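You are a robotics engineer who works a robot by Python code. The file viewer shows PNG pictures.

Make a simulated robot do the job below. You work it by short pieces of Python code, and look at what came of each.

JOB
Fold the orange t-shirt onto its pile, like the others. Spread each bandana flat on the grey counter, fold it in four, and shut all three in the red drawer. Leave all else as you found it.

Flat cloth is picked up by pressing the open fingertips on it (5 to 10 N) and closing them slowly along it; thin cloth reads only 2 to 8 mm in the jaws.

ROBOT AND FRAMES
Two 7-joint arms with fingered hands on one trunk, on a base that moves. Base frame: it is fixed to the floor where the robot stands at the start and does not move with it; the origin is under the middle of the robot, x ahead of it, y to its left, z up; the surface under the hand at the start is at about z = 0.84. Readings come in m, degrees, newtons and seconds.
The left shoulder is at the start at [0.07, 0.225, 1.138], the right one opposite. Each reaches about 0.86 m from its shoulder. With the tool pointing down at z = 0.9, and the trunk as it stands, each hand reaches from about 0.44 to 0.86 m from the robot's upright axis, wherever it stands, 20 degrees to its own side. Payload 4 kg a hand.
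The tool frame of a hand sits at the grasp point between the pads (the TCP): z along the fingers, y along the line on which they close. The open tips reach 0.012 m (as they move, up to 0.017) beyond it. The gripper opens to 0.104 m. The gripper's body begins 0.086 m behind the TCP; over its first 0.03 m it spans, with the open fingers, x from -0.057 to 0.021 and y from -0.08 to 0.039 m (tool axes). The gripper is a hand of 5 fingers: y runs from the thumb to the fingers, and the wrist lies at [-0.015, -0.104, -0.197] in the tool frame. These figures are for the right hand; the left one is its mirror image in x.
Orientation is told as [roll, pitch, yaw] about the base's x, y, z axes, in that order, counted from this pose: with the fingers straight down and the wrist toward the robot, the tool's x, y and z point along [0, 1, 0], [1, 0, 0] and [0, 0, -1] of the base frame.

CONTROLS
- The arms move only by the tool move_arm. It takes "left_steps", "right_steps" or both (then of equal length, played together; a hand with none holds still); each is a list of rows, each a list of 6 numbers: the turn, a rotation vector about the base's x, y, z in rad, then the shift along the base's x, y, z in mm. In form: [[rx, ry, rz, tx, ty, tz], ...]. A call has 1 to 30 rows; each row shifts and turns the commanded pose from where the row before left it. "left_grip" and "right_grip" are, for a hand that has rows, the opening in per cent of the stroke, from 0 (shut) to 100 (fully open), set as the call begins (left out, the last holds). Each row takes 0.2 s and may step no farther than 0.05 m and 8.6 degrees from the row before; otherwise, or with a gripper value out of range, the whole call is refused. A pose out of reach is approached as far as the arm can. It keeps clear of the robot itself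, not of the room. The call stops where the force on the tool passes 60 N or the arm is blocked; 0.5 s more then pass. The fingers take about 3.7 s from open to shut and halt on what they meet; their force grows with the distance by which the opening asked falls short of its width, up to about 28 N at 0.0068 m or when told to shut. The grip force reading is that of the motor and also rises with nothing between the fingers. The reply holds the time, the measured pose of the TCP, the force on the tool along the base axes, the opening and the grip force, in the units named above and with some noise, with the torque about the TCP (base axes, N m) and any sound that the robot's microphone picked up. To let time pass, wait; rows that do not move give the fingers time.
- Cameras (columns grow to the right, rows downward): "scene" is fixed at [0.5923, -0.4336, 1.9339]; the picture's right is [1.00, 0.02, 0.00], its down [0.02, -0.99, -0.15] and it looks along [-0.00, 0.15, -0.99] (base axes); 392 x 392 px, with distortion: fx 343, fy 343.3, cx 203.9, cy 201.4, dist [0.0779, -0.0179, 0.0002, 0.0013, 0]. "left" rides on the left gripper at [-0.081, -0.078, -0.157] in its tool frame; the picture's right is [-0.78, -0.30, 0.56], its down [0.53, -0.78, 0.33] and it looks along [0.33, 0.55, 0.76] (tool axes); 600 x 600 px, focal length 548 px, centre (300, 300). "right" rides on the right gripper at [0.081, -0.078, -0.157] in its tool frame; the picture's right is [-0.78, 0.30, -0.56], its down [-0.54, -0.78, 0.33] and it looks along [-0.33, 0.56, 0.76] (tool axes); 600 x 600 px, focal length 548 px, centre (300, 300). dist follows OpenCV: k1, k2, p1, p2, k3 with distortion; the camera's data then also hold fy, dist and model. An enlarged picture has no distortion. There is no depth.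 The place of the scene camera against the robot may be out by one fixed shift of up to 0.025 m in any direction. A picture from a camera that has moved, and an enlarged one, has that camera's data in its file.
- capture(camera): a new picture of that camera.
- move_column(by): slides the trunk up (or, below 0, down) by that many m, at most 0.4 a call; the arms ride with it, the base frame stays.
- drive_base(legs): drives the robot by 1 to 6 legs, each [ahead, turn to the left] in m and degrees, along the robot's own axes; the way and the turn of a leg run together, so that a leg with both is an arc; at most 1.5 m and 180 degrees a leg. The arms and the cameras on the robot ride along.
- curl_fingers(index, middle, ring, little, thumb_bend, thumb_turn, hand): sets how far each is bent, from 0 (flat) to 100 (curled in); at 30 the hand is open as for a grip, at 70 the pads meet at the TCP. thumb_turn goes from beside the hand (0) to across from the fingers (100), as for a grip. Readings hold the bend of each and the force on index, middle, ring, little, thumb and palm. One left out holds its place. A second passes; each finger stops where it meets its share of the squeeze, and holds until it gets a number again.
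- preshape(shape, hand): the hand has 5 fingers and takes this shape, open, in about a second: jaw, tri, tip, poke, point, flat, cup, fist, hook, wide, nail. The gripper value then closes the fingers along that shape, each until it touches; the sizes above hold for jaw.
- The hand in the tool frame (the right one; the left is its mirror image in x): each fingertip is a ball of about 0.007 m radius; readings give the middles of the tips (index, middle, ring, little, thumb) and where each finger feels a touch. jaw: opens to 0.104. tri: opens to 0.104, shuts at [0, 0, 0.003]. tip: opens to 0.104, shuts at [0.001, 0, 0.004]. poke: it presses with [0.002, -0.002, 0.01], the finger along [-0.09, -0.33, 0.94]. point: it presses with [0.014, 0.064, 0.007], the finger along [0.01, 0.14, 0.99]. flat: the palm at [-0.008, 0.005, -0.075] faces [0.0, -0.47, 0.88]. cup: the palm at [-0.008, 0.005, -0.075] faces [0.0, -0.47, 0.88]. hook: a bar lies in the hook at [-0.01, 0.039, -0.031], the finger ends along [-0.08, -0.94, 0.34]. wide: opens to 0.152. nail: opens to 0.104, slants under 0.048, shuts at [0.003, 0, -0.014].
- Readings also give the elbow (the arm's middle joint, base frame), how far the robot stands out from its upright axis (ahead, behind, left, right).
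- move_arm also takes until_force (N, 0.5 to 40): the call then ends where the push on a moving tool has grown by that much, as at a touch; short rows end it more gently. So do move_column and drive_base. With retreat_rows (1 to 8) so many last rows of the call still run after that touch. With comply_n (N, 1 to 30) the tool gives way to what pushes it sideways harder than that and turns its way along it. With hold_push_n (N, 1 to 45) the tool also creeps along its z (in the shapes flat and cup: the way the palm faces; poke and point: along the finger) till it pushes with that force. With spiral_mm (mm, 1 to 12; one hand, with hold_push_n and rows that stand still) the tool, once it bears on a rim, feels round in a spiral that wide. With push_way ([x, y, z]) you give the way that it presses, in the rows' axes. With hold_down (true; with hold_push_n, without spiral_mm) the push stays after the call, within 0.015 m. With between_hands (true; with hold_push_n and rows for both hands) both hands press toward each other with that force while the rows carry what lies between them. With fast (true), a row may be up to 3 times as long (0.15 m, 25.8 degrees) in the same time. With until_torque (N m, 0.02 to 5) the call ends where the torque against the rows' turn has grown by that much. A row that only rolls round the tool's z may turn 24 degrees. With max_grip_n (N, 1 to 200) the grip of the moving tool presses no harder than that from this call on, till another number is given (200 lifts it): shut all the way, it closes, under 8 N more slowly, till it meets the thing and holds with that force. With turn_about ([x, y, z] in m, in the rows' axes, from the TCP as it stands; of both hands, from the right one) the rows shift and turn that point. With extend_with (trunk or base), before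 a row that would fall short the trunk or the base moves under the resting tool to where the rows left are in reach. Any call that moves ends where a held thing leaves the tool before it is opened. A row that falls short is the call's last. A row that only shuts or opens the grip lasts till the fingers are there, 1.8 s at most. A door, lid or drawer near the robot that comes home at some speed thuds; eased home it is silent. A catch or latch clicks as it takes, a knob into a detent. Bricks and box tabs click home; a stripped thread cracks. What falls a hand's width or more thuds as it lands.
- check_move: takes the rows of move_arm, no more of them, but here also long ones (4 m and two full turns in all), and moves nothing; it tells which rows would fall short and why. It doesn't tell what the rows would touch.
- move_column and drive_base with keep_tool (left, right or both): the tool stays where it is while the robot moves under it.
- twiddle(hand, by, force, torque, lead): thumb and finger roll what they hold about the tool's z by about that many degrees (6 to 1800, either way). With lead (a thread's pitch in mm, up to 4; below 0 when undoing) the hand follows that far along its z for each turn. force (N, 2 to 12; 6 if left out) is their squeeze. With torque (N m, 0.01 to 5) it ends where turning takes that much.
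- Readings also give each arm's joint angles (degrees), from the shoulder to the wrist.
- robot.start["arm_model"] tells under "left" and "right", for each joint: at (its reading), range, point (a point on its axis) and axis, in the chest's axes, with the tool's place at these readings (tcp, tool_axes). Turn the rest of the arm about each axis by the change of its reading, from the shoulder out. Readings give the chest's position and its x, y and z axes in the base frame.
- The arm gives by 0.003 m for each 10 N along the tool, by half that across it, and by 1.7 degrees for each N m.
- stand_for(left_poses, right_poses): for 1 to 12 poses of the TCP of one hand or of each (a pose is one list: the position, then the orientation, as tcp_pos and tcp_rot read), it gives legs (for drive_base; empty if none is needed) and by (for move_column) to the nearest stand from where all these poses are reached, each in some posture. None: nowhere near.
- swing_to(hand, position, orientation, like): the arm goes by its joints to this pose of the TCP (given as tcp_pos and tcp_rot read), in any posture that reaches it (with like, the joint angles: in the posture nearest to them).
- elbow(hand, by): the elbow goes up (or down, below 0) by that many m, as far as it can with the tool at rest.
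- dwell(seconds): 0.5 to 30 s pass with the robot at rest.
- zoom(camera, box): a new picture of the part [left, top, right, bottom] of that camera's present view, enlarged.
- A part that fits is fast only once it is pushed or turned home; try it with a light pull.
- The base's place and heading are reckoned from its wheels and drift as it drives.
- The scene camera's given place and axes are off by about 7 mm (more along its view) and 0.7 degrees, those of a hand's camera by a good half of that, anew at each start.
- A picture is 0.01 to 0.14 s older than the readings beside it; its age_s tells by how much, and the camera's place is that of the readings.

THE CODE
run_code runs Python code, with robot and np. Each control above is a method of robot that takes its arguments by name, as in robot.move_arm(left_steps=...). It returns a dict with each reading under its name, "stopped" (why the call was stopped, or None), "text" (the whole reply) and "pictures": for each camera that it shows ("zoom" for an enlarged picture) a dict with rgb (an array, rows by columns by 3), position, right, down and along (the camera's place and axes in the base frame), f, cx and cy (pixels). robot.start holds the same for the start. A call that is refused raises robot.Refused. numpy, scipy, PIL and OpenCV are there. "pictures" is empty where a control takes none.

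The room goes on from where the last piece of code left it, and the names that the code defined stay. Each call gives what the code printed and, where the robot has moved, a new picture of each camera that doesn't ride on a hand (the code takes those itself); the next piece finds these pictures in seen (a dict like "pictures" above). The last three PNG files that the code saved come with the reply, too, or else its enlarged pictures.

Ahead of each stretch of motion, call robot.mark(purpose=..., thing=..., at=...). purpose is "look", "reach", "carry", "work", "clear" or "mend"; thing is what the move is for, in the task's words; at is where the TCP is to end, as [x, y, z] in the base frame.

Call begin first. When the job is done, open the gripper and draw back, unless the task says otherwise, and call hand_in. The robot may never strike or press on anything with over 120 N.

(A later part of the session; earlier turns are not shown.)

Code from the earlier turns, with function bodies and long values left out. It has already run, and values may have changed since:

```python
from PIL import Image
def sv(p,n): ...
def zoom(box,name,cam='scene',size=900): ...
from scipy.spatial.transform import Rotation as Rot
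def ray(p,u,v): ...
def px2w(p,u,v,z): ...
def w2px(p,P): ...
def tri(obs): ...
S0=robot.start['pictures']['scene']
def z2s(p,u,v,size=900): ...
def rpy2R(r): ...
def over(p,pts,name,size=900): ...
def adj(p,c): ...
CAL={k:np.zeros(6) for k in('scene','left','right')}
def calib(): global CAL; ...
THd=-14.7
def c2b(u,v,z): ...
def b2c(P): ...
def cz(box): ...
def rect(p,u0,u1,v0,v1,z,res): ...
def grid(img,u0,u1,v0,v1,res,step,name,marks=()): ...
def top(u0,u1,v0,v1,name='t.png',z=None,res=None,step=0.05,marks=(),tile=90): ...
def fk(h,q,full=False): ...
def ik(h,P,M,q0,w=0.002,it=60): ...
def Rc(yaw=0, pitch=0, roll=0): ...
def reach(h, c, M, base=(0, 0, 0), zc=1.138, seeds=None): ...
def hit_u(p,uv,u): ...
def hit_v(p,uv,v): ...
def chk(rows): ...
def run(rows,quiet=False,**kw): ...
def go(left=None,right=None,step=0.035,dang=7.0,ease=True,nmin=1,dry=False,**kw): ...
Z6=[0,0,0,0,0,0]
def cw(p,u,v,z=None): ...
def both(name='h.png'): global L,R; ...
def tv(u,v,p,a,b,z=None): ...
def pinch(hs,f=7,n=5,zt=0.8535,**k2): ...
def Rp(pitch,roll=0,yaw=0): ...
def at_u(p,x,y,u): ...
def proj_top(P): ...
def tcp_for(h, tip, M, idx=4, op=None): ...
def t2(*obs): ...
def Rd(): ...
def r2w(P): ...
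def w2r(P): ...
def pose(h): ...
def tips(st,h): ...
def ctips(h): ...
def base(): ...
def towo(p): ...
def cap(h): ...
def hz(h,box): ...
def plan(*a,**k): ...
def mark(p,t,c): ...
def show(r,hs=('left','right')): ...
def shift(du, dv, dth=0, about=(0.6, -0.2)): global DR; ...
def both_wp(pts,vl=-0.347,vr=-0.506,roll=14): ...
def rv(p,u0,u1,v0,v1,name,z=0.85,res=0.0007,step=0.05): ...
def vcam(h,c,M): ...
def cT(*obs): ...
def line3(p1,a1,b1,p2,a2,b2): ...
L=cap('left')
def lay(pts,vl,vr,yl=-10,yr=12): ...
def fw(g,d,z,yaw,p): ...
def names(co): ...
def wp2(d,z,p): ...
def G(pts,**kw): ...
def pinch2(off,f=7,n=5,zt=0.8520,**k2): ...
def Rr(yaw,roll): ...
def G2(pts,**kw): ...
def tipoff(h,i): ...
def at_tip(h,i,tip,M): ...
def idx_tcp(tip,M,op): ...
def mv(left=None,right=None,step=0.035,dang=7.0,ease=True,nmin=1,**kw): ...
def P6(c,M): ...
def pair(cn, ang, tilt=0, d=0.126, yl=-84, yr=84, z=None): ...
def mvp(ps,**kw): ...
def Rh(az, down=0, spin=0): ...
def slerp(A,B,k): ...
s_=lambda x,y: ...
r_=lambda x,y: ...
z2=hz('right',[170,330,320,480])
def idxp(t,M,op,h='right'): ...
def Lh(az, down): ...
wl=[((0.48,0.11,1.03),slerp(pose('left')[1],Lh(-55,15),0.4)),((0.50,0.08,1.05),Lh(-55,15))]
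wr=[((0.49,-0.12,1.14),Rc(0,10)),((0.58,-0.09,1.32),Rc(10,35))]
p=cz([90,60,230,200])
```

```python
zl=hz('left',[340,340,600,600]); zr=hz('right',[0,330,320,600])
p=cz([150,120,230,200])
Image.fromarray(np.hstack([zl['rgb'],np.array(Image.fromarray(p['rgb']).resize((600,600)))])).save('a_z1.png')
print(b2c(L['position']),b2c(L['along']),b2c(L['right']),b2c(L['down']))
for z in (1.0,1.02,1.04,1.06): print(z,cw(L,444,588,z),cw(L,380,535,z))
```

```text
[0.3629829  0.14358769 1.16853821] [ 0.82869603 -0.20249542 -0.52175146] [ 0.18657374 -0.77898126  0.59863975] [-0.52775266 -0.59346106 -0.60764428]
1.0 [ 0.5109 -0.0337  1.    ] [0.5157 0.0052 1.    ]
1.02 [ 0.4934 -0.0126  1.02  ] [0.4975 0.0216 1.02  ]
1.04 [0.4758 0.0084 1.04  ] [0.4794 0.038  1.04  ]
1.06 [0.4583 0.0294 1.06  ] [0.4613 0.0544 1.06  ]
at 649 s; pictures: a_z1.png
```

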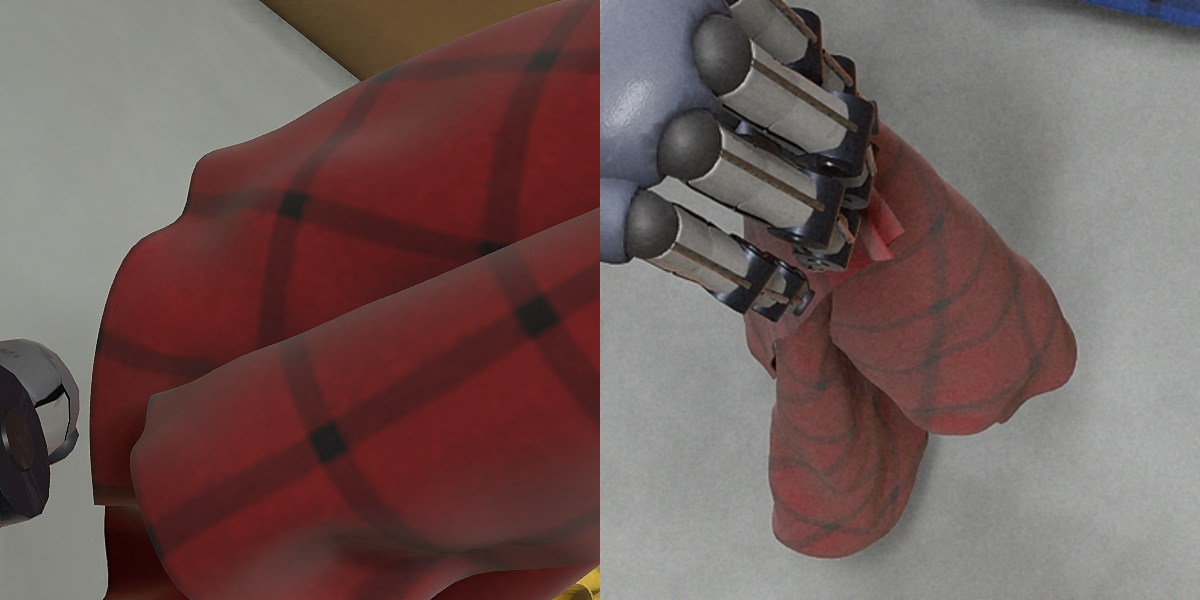

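```python
both('a_both.png')
wl=[((0.47,0.04,1.05),Lh(-75,12))]
go(left=wl,dry=True)
```

```text
5 rows every row is in reach
left fingertips at the last pose, as now bent (base frame): [[0.508, -0.083, 1.055], [0.508, -0.079, 1.039], [0.508, -0.072, 1.023], [0.51, -0.057, 1.011], [0.441, -0.081, 1.049]]
at 652 s; pictures: scene, a_both.png
```

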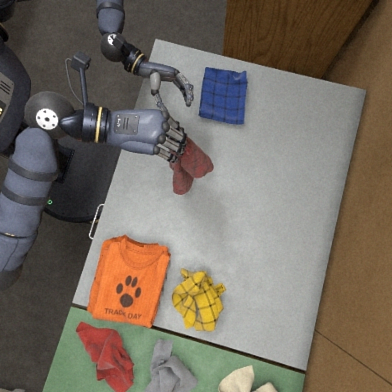

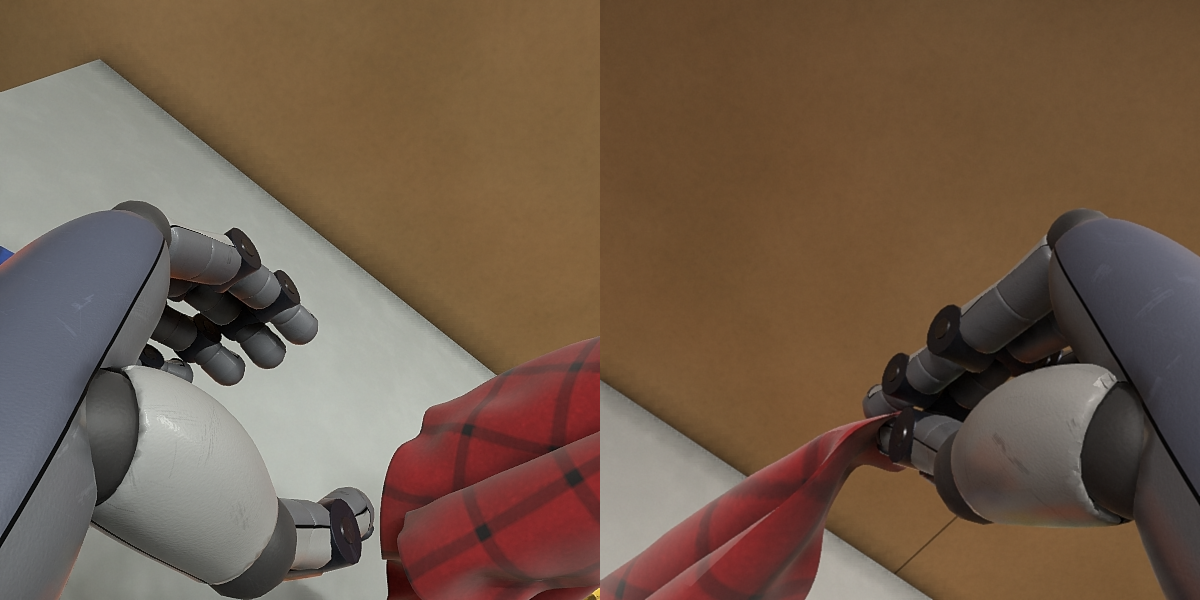

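```python
wl=[((0.46,0.02,1.05),Lh(-70,12))]; wr=[((0.59,-0.10,1.32),Rc(-25,35))]
mv(left=wl,right=wr,step=0.012,dang=4)
robot.dwell(seconds=1.5)
both('a_both.png')
p=cz([130,110,230,210]); Image.fromarray(p['rgb']).save('a_z1.png')
```

```text
L c [0.4594 0.0199 1.05  ] rot [-78.1, 0.3, 5.7] F [4.9, 0.6, -1.0] op 0.0518 gf 0.2 elb [0.16 0.45 1.06]
R c [ 0.5897 -0.1002  1.3202] rot [-0.2, -34.8, -39.2] F [-3.0, -2.0, -1.1] op 0.0 gf 27.7 elb [ 0.32 -0.32  1.33]
  t 657.9 chest z 1.193 []
at 659 s; pictures: scene, a_both.png, a_z1.png
```

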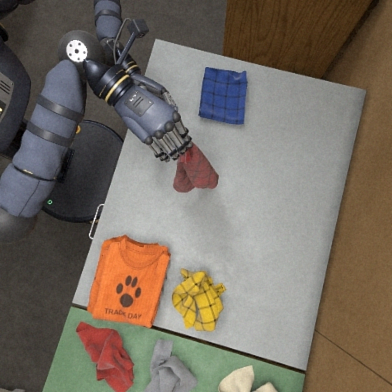

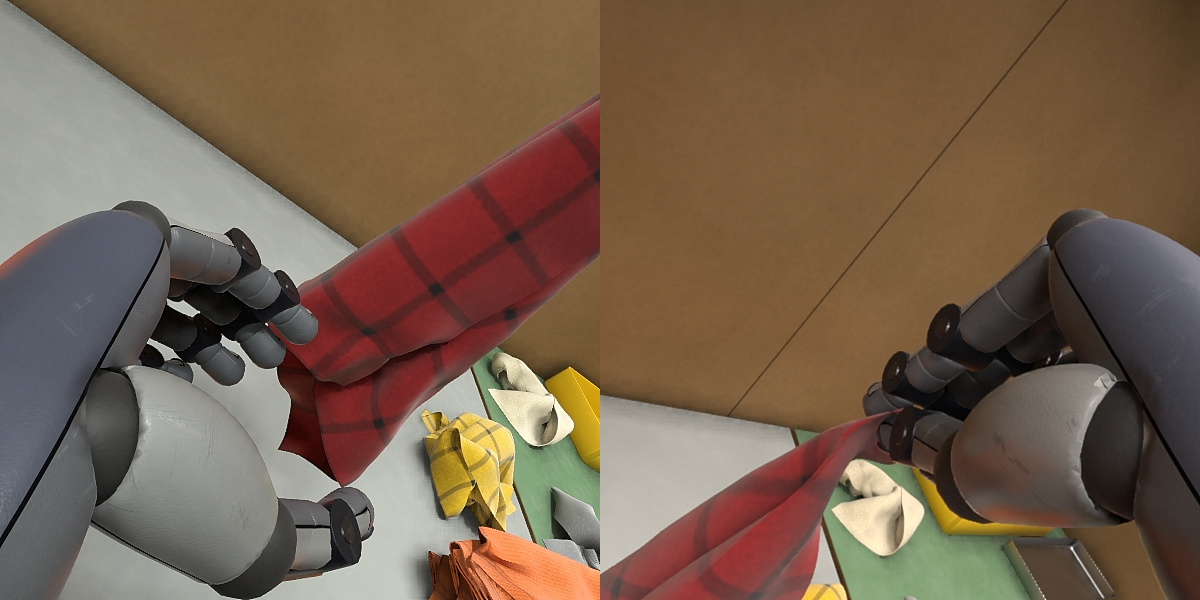

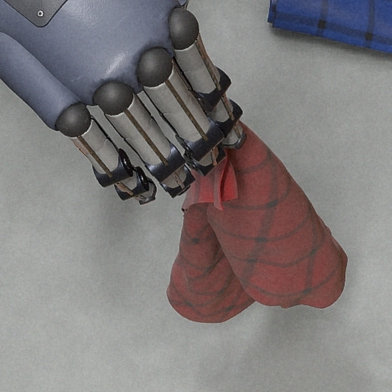

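```python
zl=hz('left',[250,220,530,500]); zr=hz('right',[0,350,320,600])
Image.fromarray(np.hstack([zl['rgb'],zr['rgb']])).save('a_z1.png')
print(b2c(L['position']),b2c(L['along']),b2c(L['right']),b2c(L['down']))
for nm,xy in dict(c1=(343,487),c2=(279,448),c3=(345,385),dot=(368,331),dot2=(435,289),dot3=(514,237),dot4=(379,423),dot5=(510,315)).items():
    print(nm,[cw(L,*xy,z) for z in (0.92,0.96,1.0,1.04,1.08)])
```

```text
[0.34346567 0.12253533 1.16126541] [ 0.75010678 -0.44303913 -0.49086728] [-0.03191166 -0.76570194  0.64234393] [-0.66054645 -0.4661924  -0.58855993]
c1 [array([ 0.5399, -0.1266,  0.92  ]), array([ 0.5073, -0.0853,  0.96  ]), array([ 0.4748, -0.044 ,  1.    ]), array([ 0.4422, -0.0027,  1.04  ]), array([0.4096, 0.0386, 1.08  ])]
c2 [array([ 0.5484, -0.0705,  0.92  ]), array([ 0.5144, -0.0385,  0.96  ]), array([ 0.4804, -0.0065,  1.    ]), array([0.4465, 0.0255, 1.04  ]), array([0.4125, 0.0575, 1.08  ])]
c3 [array([ 0.6374, -0.141 ,  0.92  ]), array([ 0.5887, -0.0973,  0.96  ]), array([ 0.5399, -0.0536,  1.    ]), array([ 0.4912, -0.0099,  1.04  ]), array([0.4425, 0.0338, 1.08  ])]
dot [array([ 0.7282, -0.1839,  0.92  ]), array([ 0.6644, -0.1331,  0.96  ]), array([ 0.6006, -0.0823,  1.    ]), array([ 0.5369, -0.0315,  1.04  ]), array([0.4731, 0.0193, 1.08  ])]
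dot2 [array([ 0.9117, -0.3455,  0.92  ]), array([ 0.8175, -0.2679,  0.96  ]), array([ 0.7233, -0.1903,  1.    ]), array([ 0.6291, -0.1127,  1.04  ]), array([ 0.5349, -0.0351,  1.08  ])]
dot3 [array([ 1.4827, -0.8415,  0.92  ]), array([ 1.2938, -0.6817,  0.96  ]), array([ 1.1049, -0.5219,  1.    ]), array([ 0.9161, -0.362 ,  1.04  ]), array([ 0.7272, -0.2022,  1.08  ])]
dot4 [array([ 0.6151, -0.1768,  0.92  ]), array([ 0.5701, -0.1272,  0.96  ]), array([ 0.5251, -0.0776,  1.    ]), array([ 0.48  , -0.0279,  1.04  ]), array([0.435 , 0.0217, 1.08  ])]
dot5 [array([ 1.0094, -0.5707,  0.92  ]), array([ 0.899 , -0.4557,  0.96  ]), array([ 0.7886, -0.3408,  1.    ]), array([ 0.6782, -0.2259,  1.04  ]), array([ 0.5678, -0.111 ,  1.08  ])]
at 659 s; pictures: a_z1.png
```

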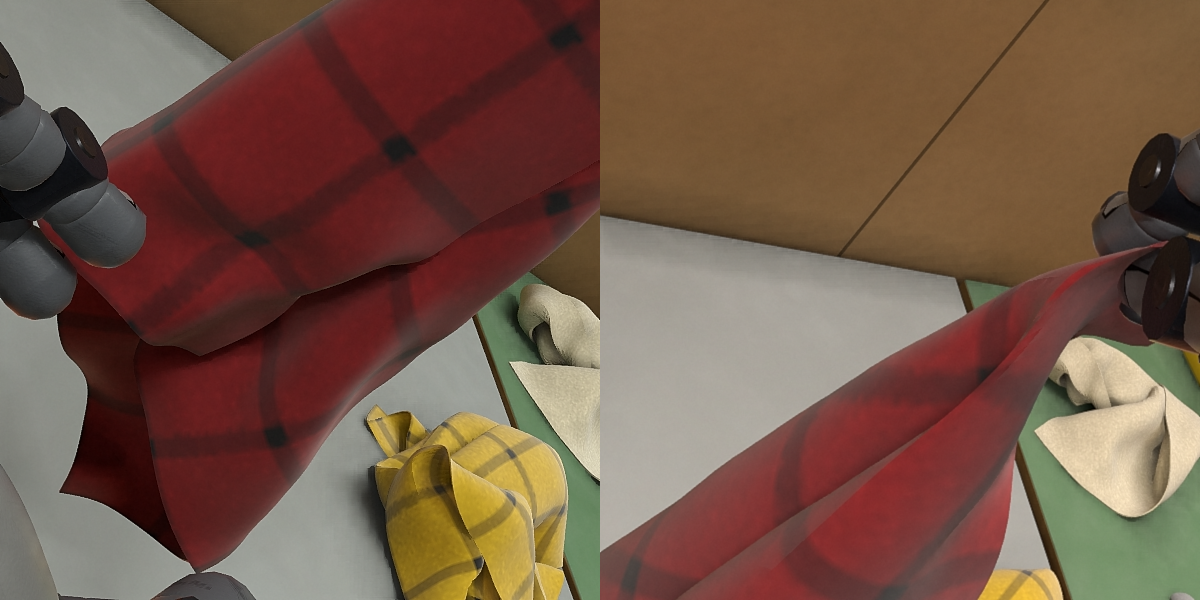

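```python
from scipy.optimize import least_squares
def ray(p,x,y):
    d=np.array(p['along'])+(x-p['cx'])/p['f']*np.array(p['right'])+(y-p['cy'])/p['f']*np.array(p['down']); d=b2c(d/np.linalg.norm(d)); return b2c(p['position']),d
def atd(p,x,y,t): o,d=ray(p,x,y); return o+t*d
pts=[(255,238),(398,149),(566,38)]
def res(t):
    P=[atd(zl,*q,s) for q,s in zip(pts,t)]
    return np.r_[np.linalg.norm(P[0]-P[1])-0.0447,np.linalg.norm(P[2]-P[1])-0.0447,0.3*(P[0]+P[2]-2*P[1])]
s=least_squares(res,[0.3]*3); print(s.x,s.cost); print([atd(zl,*q,t).round(3) for q,t in zip(pts,s.x)])
for nm,q in dict(e1=(300,296),e2=(478,228),cor=(200,354),b1=(134,318),b0=(143,343),d4=(276,436),d5=(558,202),c1=(198,572)).items():
    print(nm,[atd(zl,*q,t).round(3) for t in (0.28,0.30,0.32,0.34,0.36)])
for yaw,pt,c in [(-55,35,(0.58,-0.12,1.32)),(-70,35,(0.56,-0.14,1.32)),(-85,35,(0.55,-0.17,1.32)),(-70,20,(0.54,-0.13,1.30))]:
    print(yaw,pt,reach('right',c,Rc(yaw,pt),base(),1.19))
for az in (-40,-25,-10,5): print(az,reach('left',(0.53,-0.10,1.02),Lh(az,12),base(),1.19))
```

```text
[0.3003479  0.28132478 0.26845591] 5.96082677114798e-08
[array([ 0.554, -0.046,  1.029]), array([ 0.55 , -0.048,  1.074]), array([ 0.546, -0.049,  1.118])]
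e1 [array([ 0.529, -0.047,  1.038]), array([ 0.542, -0.06 ,  1.029]), array([ 0.555, -0.072,  1.021]), array([ 0.569, -0.084,  1.012]), array([ 0.582, -0.096,  1.003])]
e2 [array([ 0.532, -0.066,  1.077]), array([ 0.546, -0.08 ,  1.071]), array([ 0.559, -0.093,  1.065]), array([ 0.573, -0.107,  1.059]), array([ 0.586, -0.12 ,  1.053])]
cor [array([ 0.521, -0.036,  1.015]), array([ 0.534, -0.048,  1.004]), array([ 0.547, -0.059,  0.994]), array([ 0.559, -0.07 ,  0.983]), array([ 0.572, -0.082,  0.973])]
b1 [array([ 0.529, -0.022,  1.009]), array([ 0.542, -0.032,  0.998]), array([ 0.555, -0.042,  0.987]), array([ 0.568, -0.052,  0.976]), array([ 0.582, -0.063,  0.965])]
b0 [array([ 0.524, -0.026,  1.007]), array([ 0.537, -0.036,  0.996]), array([ 0.55 , -0.047,  0.985]), array([ 0.563, -0.057,  0.974]), array([ 0.576, -0.068,  0.963])]
d4 [array([ 0.505, -0.056,  1.018]), array([ 0.516, -0.068,  1.007]), array([ 0.528, -0.081,  0.997]), array([ 0.539, -0.094,  0.987]), array([ 0.551, -0.106,  0.977])]
d5 [array([ 0.532, -0.073,  1.093]), array([ 0.545, -0.087,  1.089]), array([ 0.559, -0.101,  1.084]), array([ 0.572, -0.115,  1.079]), array([ 0.586, -0.129,  1.074])]
c1 [array([ 0.482, -0.052,  0.992]), array([ 0.491, -0.065,  0.979]), array([ 0.501, -0.077,  0.967]), array([ 0.511, -0.09 ,  0.955]), array([ 0.521, -0.102,  0.943])]
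-55 35 (np.float64(0.0304), array([  86.,  -21.,  -26.,   61.,  -52., -113.,   43.]), array([ 0.33, -0.15,  1.19]))
-70 35 (np.float64(0.0667), array([  83.,  -21.,  -22.,   60.,  -67., -113.,   43.]), array([ 0.33, -0.15,  1.17]))
-85 35 (np.float64(0.088), array([  82.,  -21.,  -15.,   59.,  -82., -113.,   42.]), array([ 0.33, -0.16,  1.17]))
-70 20 (np.float64(0.0), array([ 138.,  -12., -128.,   51.,   99., -113.,  103.]), array([ 0.25, -0.2 ,  1.42]))
-40 (np.float64(0.0001), array([ 18.,  -3., -43., 112., -42., -64., 125.]), array([0.14, 0.14, 0.88]))
-25 (np.float64(0.0), array([ 21.,  -8., -49., 104., -57., -79., 136.]), array([0.16, 0.11, 0.89]))
-10 (np.float64(0.0), array([ 27., -14., -53.,  92., -66., -94., 144.]), array([0.18, 0.08, 0.91]))
5 (np.float64(0.0003), array([  34.,  -21.,  -55.,   77.,  -69., -108.,  152.]), array([0.21, 0.04, 0.95]))
at 659 s; pictures: none, as the robot has not moved
```

```python
zl0=zl
wl=[((0.475,-0.02,1.035),Lh(-40,12)),((0.505,-0.055,1.018),Lh(-8,12))]
mark('mend','red bandana',(0.553,-0.06,1.012))
mv(left=wl,step=0.02,left_grip=45)
both('a_both.png')
zl=hz('left',[200,200,540,540]); Image.fromarray(zl['rgb']).save('a_z1.png'); print(ctips('left').round(3))
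```

```text
L c [ 0.5049 -0.0561  1.0177] rot [-77.9, -0.5, 67.4] F [3.4, 1.0, -2.3] op 0.0473 gf 0.1 elb [0.22 0.14 0.92]
  t 662.1 chest z 1.1924 []
[[ 0.515 -0.027  1.023]
 [ 0.511 -0.025  1.007]
 [ 0.503 -0.024  0.991]
 [ 0.489 -0.02   0.979]
 [ 0.503 -0.088  1.016]]
at 662 s; pictures: scene, a_both.png, a_z1.png
```

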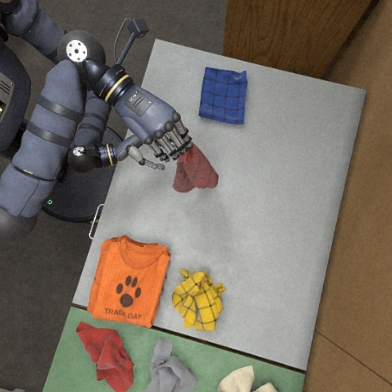

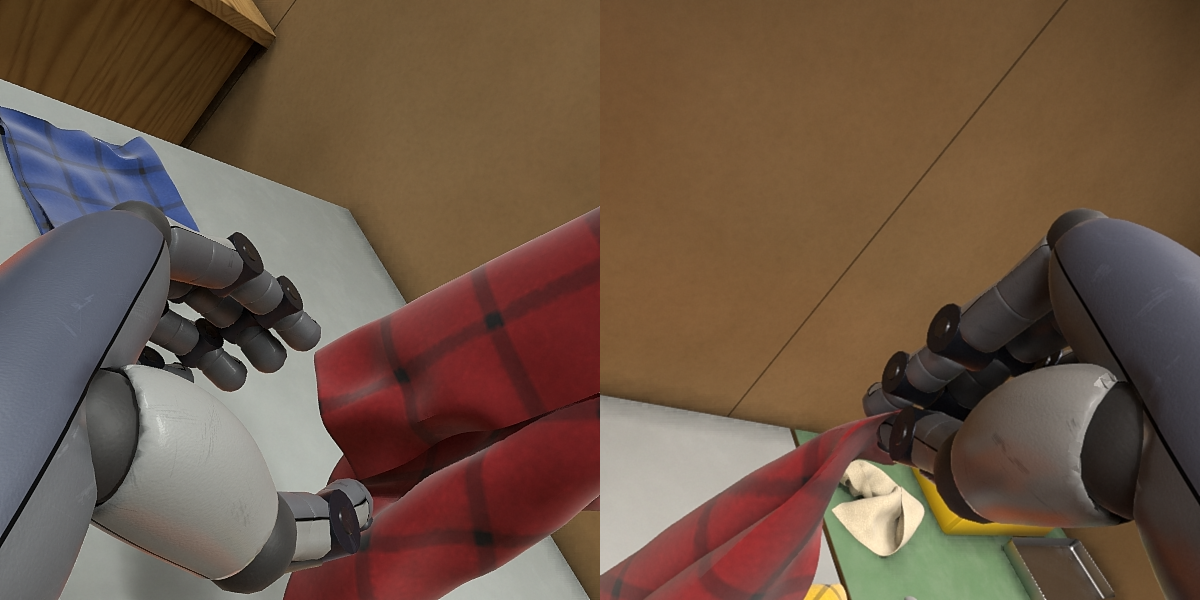

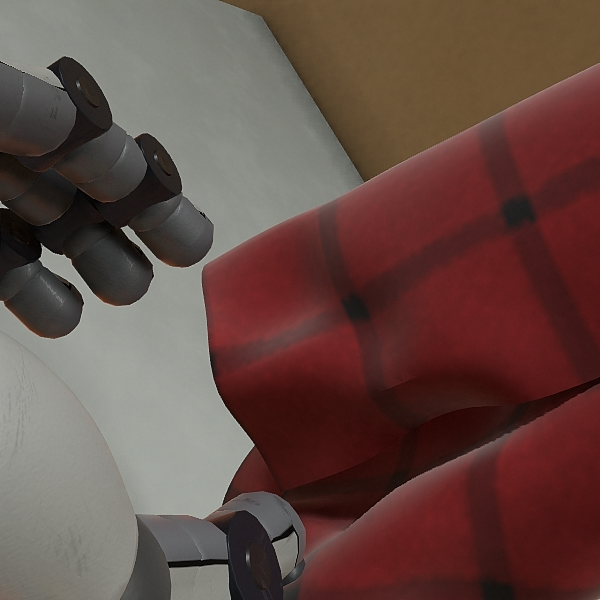

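```python
zb=hz('left',[300,330,600,600]); Image.fromarray(zb['rgb']).save('a_z1.png')
print('dot',t2((zl0,255,238),(zl,354,309)),'dot2',t2((zl0,398,149),(zl,517,210)))
print('bottom line',t2((zl0,134,318),(zl,213,362)))
print('d5',t2((zl0,558,202),(L,484,538)),'d5b',t2((zl0,405,355),(L,484,538)))
print('e2',t2((zl0,478,228),(zl,592,378)),'e1',t2((zl0,300,296),(zl,410,428)),'corner',t2((zl0,200,354),(zl,283,492)))
for t in (0.24,0.25,0.26,0.27,0.28): print(t,'e1',atd(zl,410,428,t).round(3),'cor',atd(zl,283,492,t).round(3),'e15',atd(zl,470,407,t).round(3))
```

```text
dot (array([0.552 , 0.0944, 1.0267]), array([0.0004, 0.0004])) dot2 (array([0.5511, 0.0898, 1.0715]), array([0.0004, 0.0004]))
bottom line (array([0.5441, 0.1013, 0.9881]), array([0.001, 0.001]))
d5 (array([0.5615, 0.0326, 1.0576]), array([0.0277, 0.0277])) d5b (array([0.5687, 0.0301, 1.0219]), array([0.0012, 0.0012]))
e2 (array([0.5595, 0.0548, 1.0661]), array([0.0006, 0.0006])) e1 (array([0.5632, 0.0681, 1.019 ]), array([0.0023, 0.0023])) corner (array([0.5638, 0.0715, 0.9804]), array([0.0003, 0.0003]))
0.24 e1 [ 0.568 -0.077  1.019] cor [ 0.55  -0.076  0.99 ] e15 [ 0.574 -0.079  1.032]
0.25 e1 [ 0.576 -0.075  1.014] cor [ 0.558 -0.075  0.985] e15 [ 0.583 -0.077  1.027]
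0.26 e1 [ 0.585 -0.074  1.009] cor [ 0.566 -0.073  0.979] e15 [ 0.592 -0.076  1.023]
0.27 e1 [ 0.594 -0.072  1.005] cor [ 0.574 -0.072  0.973] e15 [ 0.601 -0.074  1.019]
0.28 e1 [ 0.603 -0.071  1.   ] cor [ 0.582 -0.07   0.967] e15 [ 0.61  -0.073  1.015]
at 662 s; pictures: a_z1.png
```

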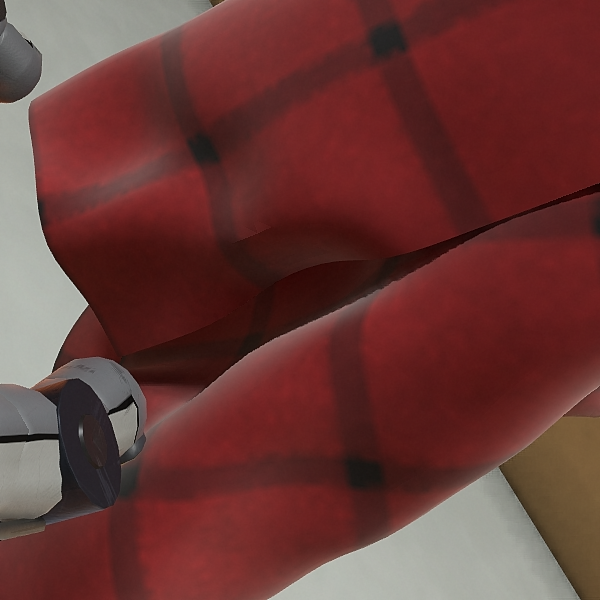

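```python
import cv2
def ray(p,u,v):
    x=(u-p['cx'])/p['f']; y=(v-p['cy'])/p.get('fy',p['f'])
    if 'dist' in p and p['dist'] is not None:
        k1,k2,p1,p2,k3=p['dist']; xd,yd=x,y
        for _ in range(20):
            r2=x*x+y*y; f=1+k1*r2+k2*r2*r2+k3*r2**3
            x,y=(xd-2*p1*x*y-p2*(r2+2*x*x))/f,(yd-p1*(r2+2*y*y)-2*p2*x*y)/f
    d=np.array(p['along'])+x*np.array(p['right'])+y*np.array(p['down'])
    return np.array(p['position'],float),d/np.linalg.norm(d)
def atd(p,x,y,t): o,d=ray(p,x,y); return b2c(o+t*d)
S=adj(S0,CAL['scene']); print(cw(S,*w2px(S,c2b(0.4,-0.5,0.843))), t2((z2,513,298),(z2,513,298+1e-3))[1])
print('dot',t2((zl0,255,238),(zl,354,309)),'dot2',t2((zl0,398,149),(zl,517,210)))
print('bottom line',t2((zl0,134,318),(zl,213,362)))
print('d5b',t2((zl0,405,355),(L,484,538)))
print('e2',t2((zl0,478,228),(zl,592,378)),'e1',t2((zl0,300,296),(zl,410,428)),'corner',t2((zl0,200,354),(zl,283,492)))
print('pleat2',t2((zl0,400,275),(zb,345,312)),t2((zl0,276,436),(zb,130,480)),t2((zl0,558,202),(zb,600,218)))
```

```text
[ 0.4   -0.5    0.843] [0. 0.]
dot (array([ 0.5579, -0.0488,  1.0267]), array([0.0004, 0.0004])) dot2 (array([ 0.5558, -0.0529,  1.0715]), array([0.0004, 0.0004]))
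bottom line (array([ 0.552 , -0.0401,  0.9881]), array([0.001, 0.001]))
d5b (array([ 0.5577, -0.1152,  1.0219]), array([0.0012, 0.0012]))
e2 (array([ 0.5551, -0.0889,  1.0661]), array([0.0006, 0.0006])) e1 (array([ 0.5621, -0.077 ,  1.019 ]), array([0.0023, 0.0023])) corner (array([ 0.5635, -0.0739,  0.9804]), array([0.0003, 0.0003]))
pleat2 (array([ 0.558 , -0.0902,  1.0384]), array([0.0025, 0.0025])) (array([ 0.5435, -0.0979,  0.9838]), array([0.0005, 0.0005])) (array([ 0.555 , -0.0975,  1.0845]), array([0.0005, 0.0005]))
at 662 s; pictures: none, as the robot has not moved
```

```python
ML=Lh(0,12)
mv(left=[((0.535,-0.052,1.010),Lh(-3,12)),((0.566,-0.052,1.005),ML)],step=0.01)
print(ctips('left').round(3))
both('a_both.png')
zl=hz('left',[200,240,500,540]); Image.fromarray(zl['rgb']).save('a_z1.png')
```

```text
L c [ 0.5661 -0.0518  1.0053] rot [-78.3, 0.3, 75.7] F [1.8, 1.0, -2.2] op 0.0473 gf 0.1 elb [0.27 0.13 0.98]
  t 664.6 chest z 1.1927 []
[[ 0.572 -0.021  1.011]
 [ 0.568 -0.021  0.994]
 [ 0.56  -0.02   0.978]
 [ 0.546 -0.019  0.966]
 [ 0.569 -0.084  1.004]]
at 665 s; pictures: scene, a_both.png, a_z1.png
```

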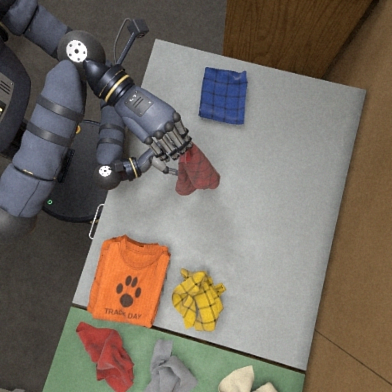

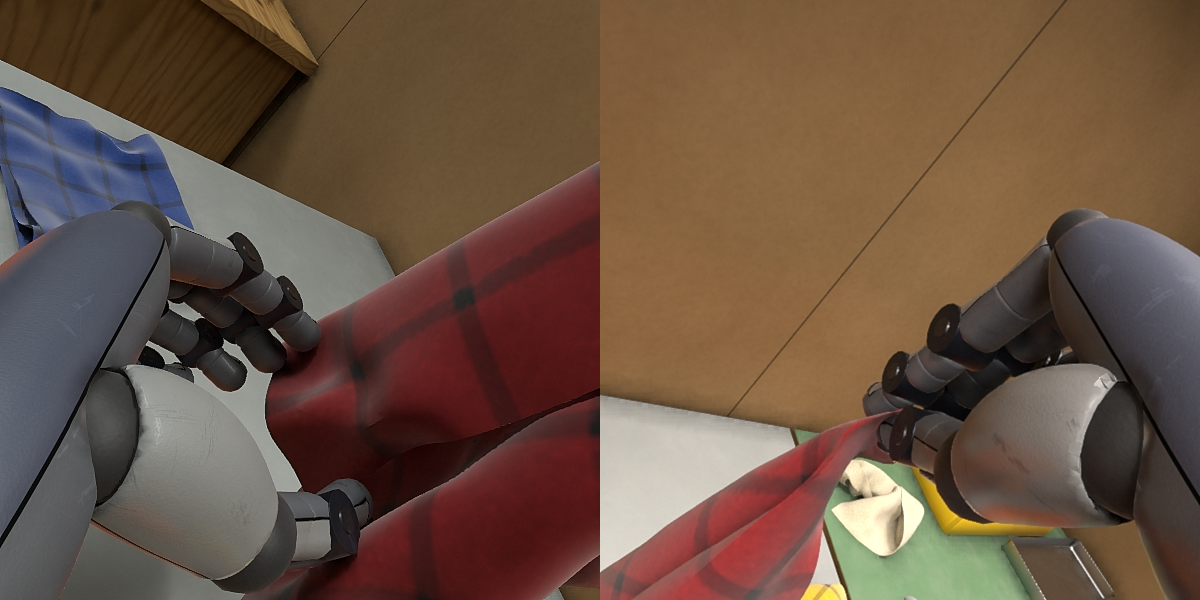

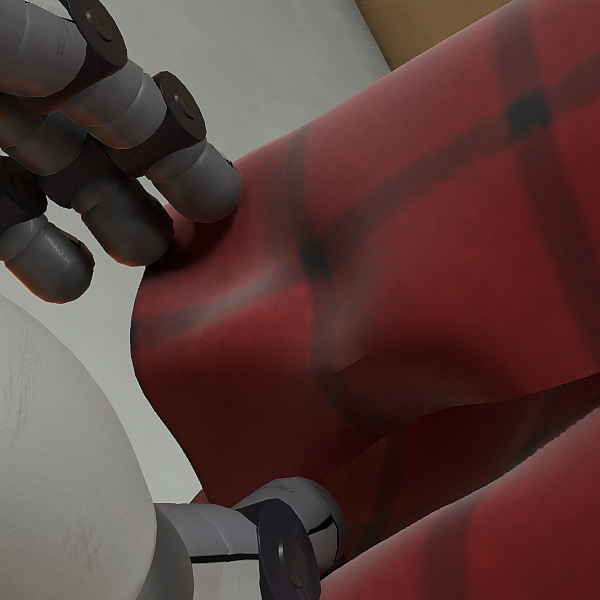

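```python
print('dot',cw(zl,315,260,1.0267),'dot2',cw(zl,528,115,1.0715),'bottom line',cw(zl,132,335,0.988),'e1',cw(zl,385,433,1.019),'corner?',cw(zl,215,520,0.981))
```

```text
dot [ 0.5678 -0.0499  1.0267] dot2 [ 0.5629 -0.0547  1.0715] bottom line [ 0.5616 -0.0429  0.988 ] e1 [ 0.5794 -0.0764  1.019 ] corner? [ 0.5761 -0.0747  0.981 ]
at 665 s; pictures: none, as the robot has not moved
```

```python
mv(left=[((0.577,-0.054,1.004),ML),((0.581,-0.056,1.004),ML)],nmin=8,ease=False,left_grip=0)
show(robot.move_arm(left_steps=[Z6]*2))
both('a_both.png')
zl=hz('left',[200,240,500,540]); Image.fromarray(zl['rgb']).save('a_z1.png')
```

```text
L c [ 0.5814 -0.0561  1.0044] rot [-77.7, -0.1, 75.8] F [1.8, -0.1, -1.0] op 0.0 gf 0.0 elb [0.3  0.14 1.  ]
  t 668.3 chest z 1.193 []
L c [ 0.5812 -0.0559  1.0042] rot [-77.7, -0.1, 75.7] F [5.1, 1.0, -0.7] op 0.0 gf 27.8 elb [0.3  0.14 1.  ]
R c [ 0.5901 -0.1006  1.3197] rot [-0.2, -34.8, -39.2] F [-1.0, 0.2, -1.6] op 0.0 gf 27.8 elb [ 0.32 -0.32  1.33]
  t 669.1 chest z 1.193 []
at 670 s; pictures: scene, a_both.png, a_z1.png
```

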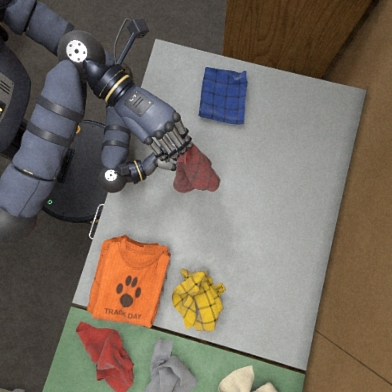

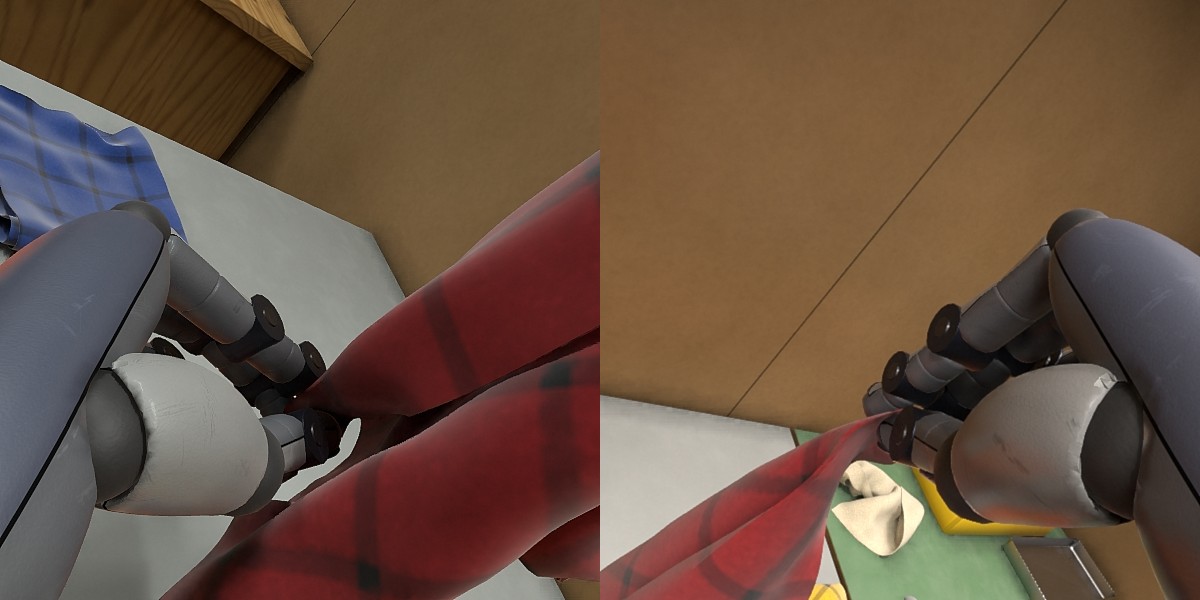

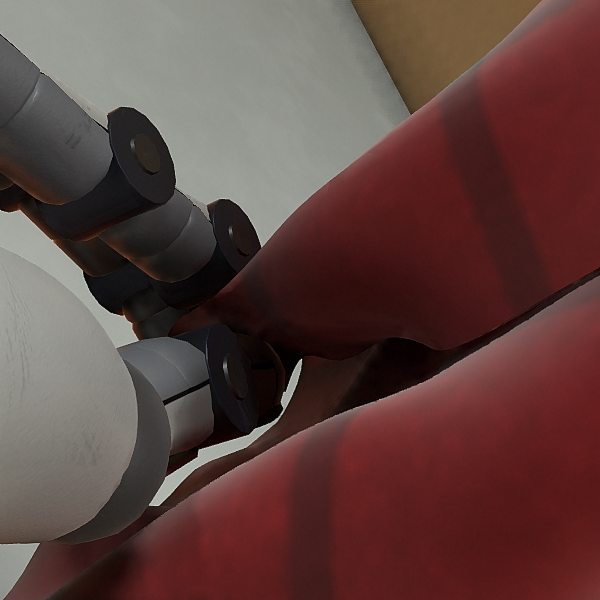

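```python
ML0=pose('left')[1]; MR0=pose('right')[1]; ML1=Rc(-5,28); MR1=Rc(5,28)
cc=np.array([0.585,-0.078,1.162]); c1=np.array([0.70,-0.06,1.225])
wl=[];wr=[]
for k,d in [(0.2,0.305),(0.4,0.30),(0.6,0.298),(0.8,0.298),(1.0,0.298)]:
    a=np.radians(8+82*k); e=np.array([0,np.sin(a),-np.cos(a)]); c=cc+(c1-cc)*np.array([k,k,min(1,1.4*k)])
    wl.append((tuple(c+e*d/2),slerp(ML0,ML1,k))); wr.append((tuple(c-e*d/2),slerp(MR0,MR1,k)))
for a,b in zip(wl,wr): print(np.round(a[0],3),np.round(b[0],3))
go(left=wl,right=wr,step=0.02,dang=5,dry=True)
```

```text
[ 0.608 -0.011  1.041] [ 0.608 -0.137  1.319]
[0.631 0.027 1.084] [ 0.631 -0.169  1.311]
[0.654 0.058 1.134] [ 0.654 -0.192  1.296]
[0.677 0.079 1.183] [ 0.677 -0.207  1.267]
[0.7   0.089 1.225] [ 0.7   -0.209  1.225]
23 rows every row is in reach
left fingertips at the last pose, as now bent (base frame): [[0.714, -0.095, 1.223], [0.718, -0.081, 1.224], [0.719, -0.06, 1.225], [0.72, -0.045, 1.237], [0.707, -0.085, 1.22]]
right fingertips at the last pose, as now bent (base frame): [[0.642, -0.369, 1.223], [0.634, -0.386, 1.222], [0.631, -0.402, 1.224], [0.624, -0.417, 1.236], [0.635, -0.376, 1.223]]
at 673 s; pictures: scene
```

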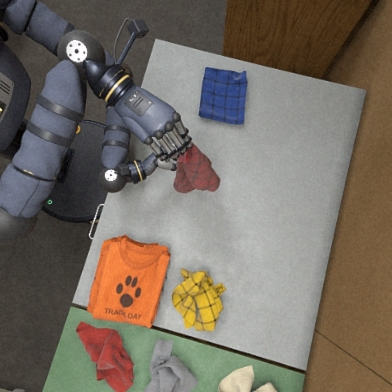

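```python
mark('work','red bandana',(0.70,0.089,1.225))
mv(left=wl,right=wr,step=0.02,dang=5)
both('a_both.png')
top(0.50,0.90,-0.28,0.20,'a_top.png',z=0.90)
```

```text
L c [0.6997 0.0885 1.2254] rot [-0.2, -28.3, -19.1] F [1.8, 0.7, -1.5] op 0.0 gf 28.1 elb [0.32 0.32 1.21]
R c [ 0.6996 -0.2094  1.2248] rot [0.0, -28.3, -9.3] F [-1.7, 0.0, -1.6] op 0.0 gf 27.5 elb [ 0.31 -0.44  1.24]
  t 677.9 chest z 1.1914 []
top: u=0.900-row*0.00048, v=0.200-col*0.00048
at 679 s; pictures: scene, a_both.png, a_top.png
```

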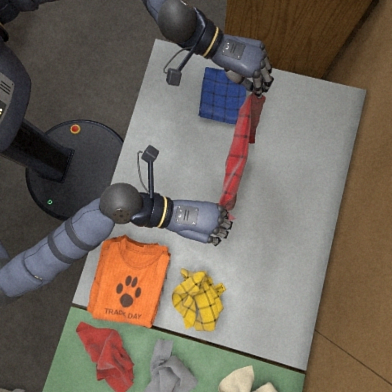

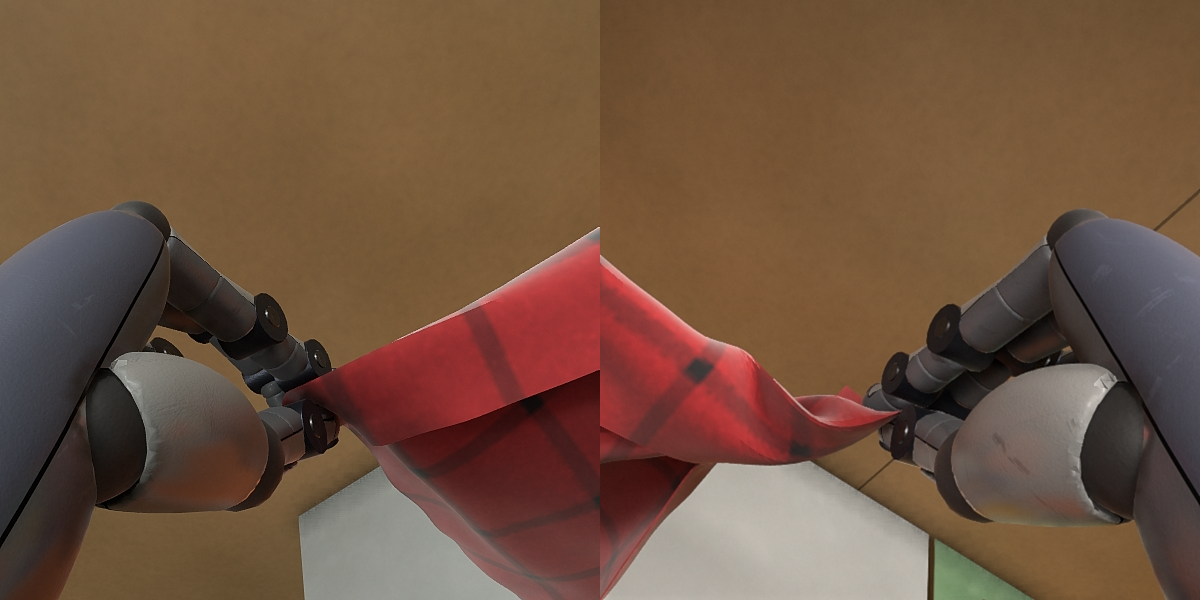

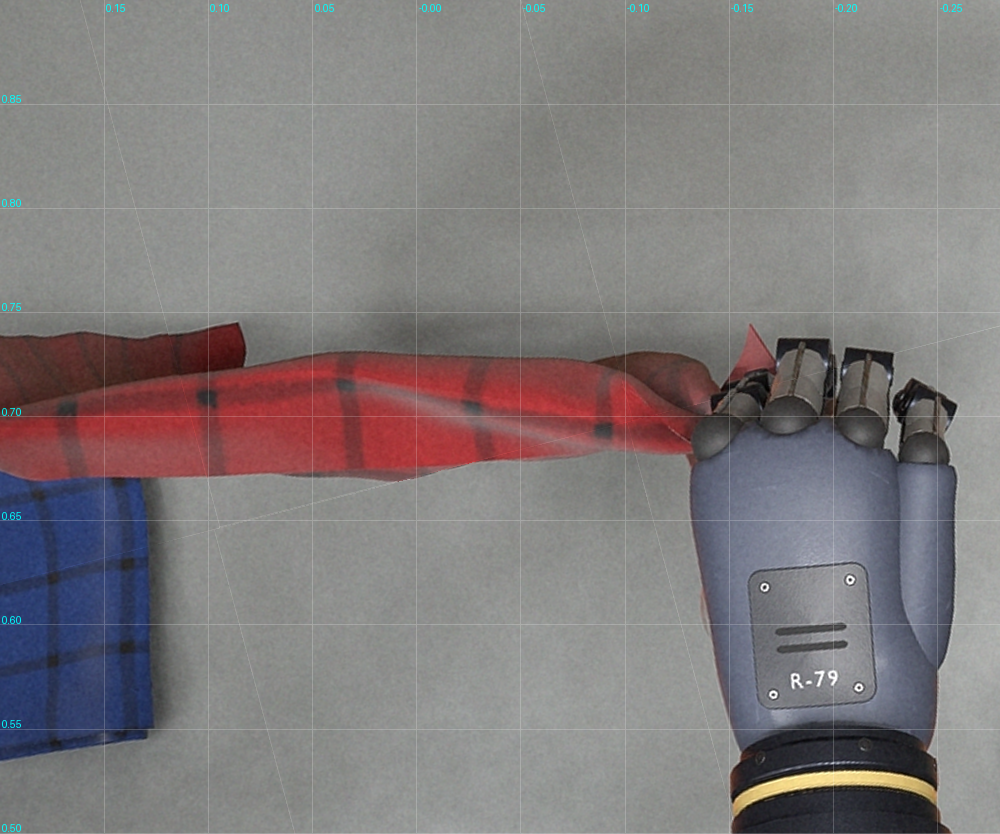

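```python
mv(left=[((0.685,0.088,1.152),Rc(-5,12))],right=[((0.685,-0.207,1.182),Rc(5,14))],step=0.012)
both('a_both.png')
top(0.55,0.85,-0.28,0.20,'a_top.png',z=0.86)
```

```text
L c [0.6852 0.0883 1.1512] rot [0.2, -11.7, -19.5] F [2.0, 1.5, -0.4] op 0.0 gf 28.1 elb [0.33 0.31 1.2 ]
R c [ 0.6849 -0.2066  1.1825] rot [-0.1, -14.2, -9.3] F [-0.4, -0.9, 0.0] op 0.0 gf 28.1 elb [ 0.32 -0.43  1.24]
  t 682.8 chest z 1.1936 []
top: u=0.850-row*0.00048, v=0.200-col*0.00048
at 683 s; pictures: scene, a_both.png, a_top.png
```

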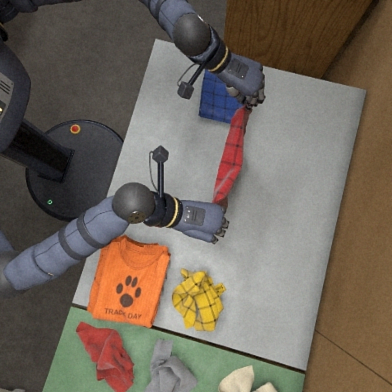

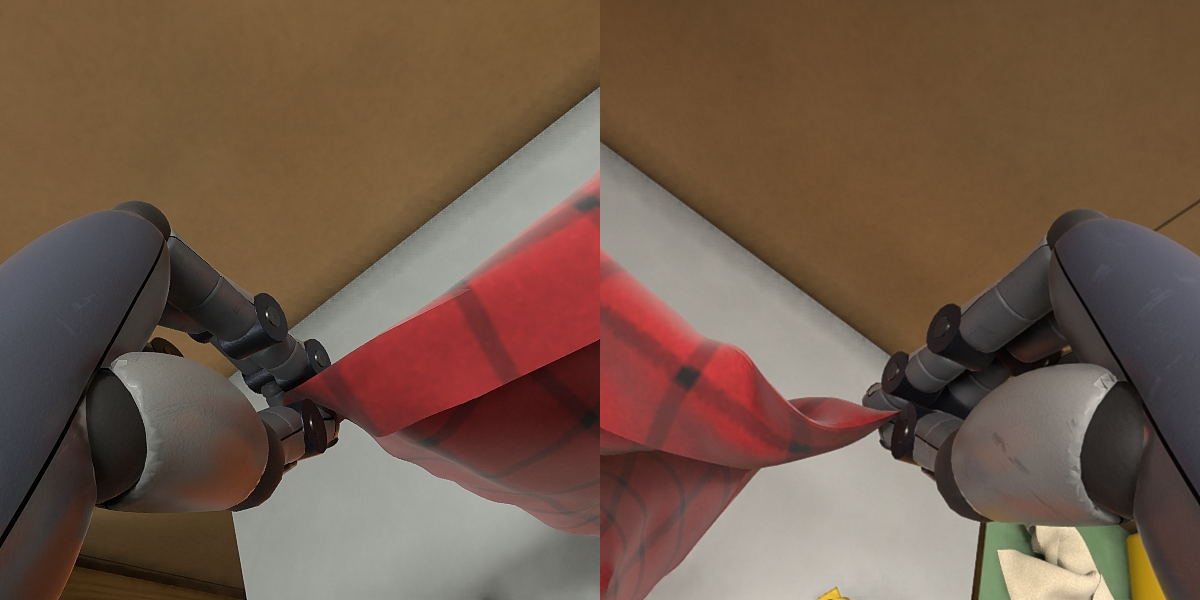

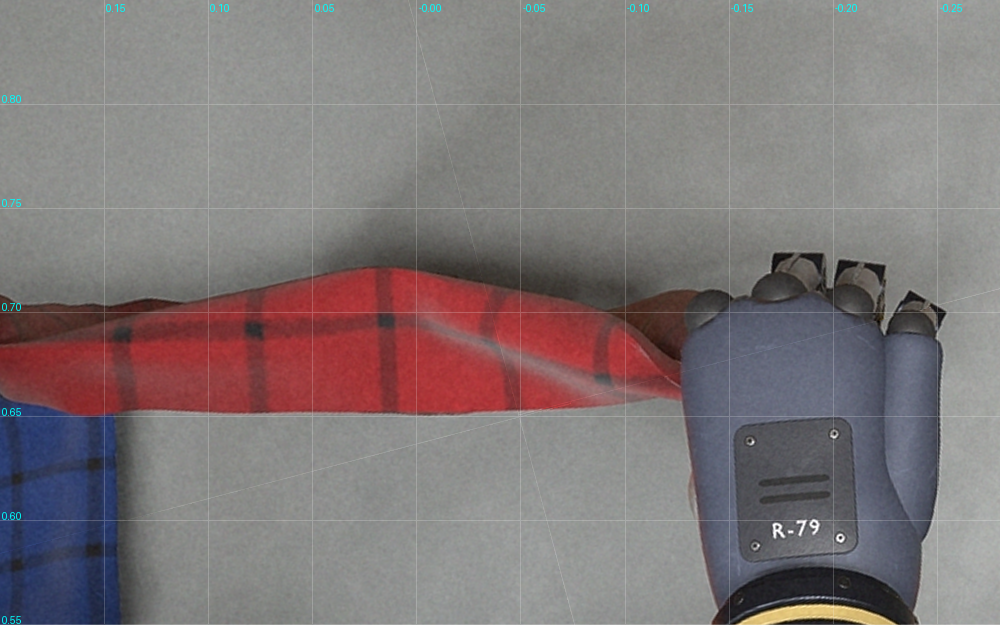

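```python
mv(left=[((0.685,0.094,1.158),Rc(-5,8))],right=[((0.685,-0.217,1.190),Rc(0,8))],step=0.004)
both('a_both.png')
top(0.55,0.85,-0.22,0.36,'a_top.png',z=0.86)
```

```text
L c [0.6843 0.0944 1.1587] rot [-0.1, -8.1, -19.1] F [1.3, 0.4, -1.0] op 0.0 gf 28.2 elb [0.33 0.3  1.21]
R c [ 0.6854 -0.2172  1.1901] rot [0.1, -7.9, -14.2] F [-0.9, -2.3, -0.1] op 0.0 gf 28.3 elb [ 0.32 -0.41  1.26]
  t 685.1 chest z 1.1936 []
top: u=0.850-row*0.00058, v=0.360-col*0.00058
at 685 s; pictures: scene, a_both.png, a_top.png
```

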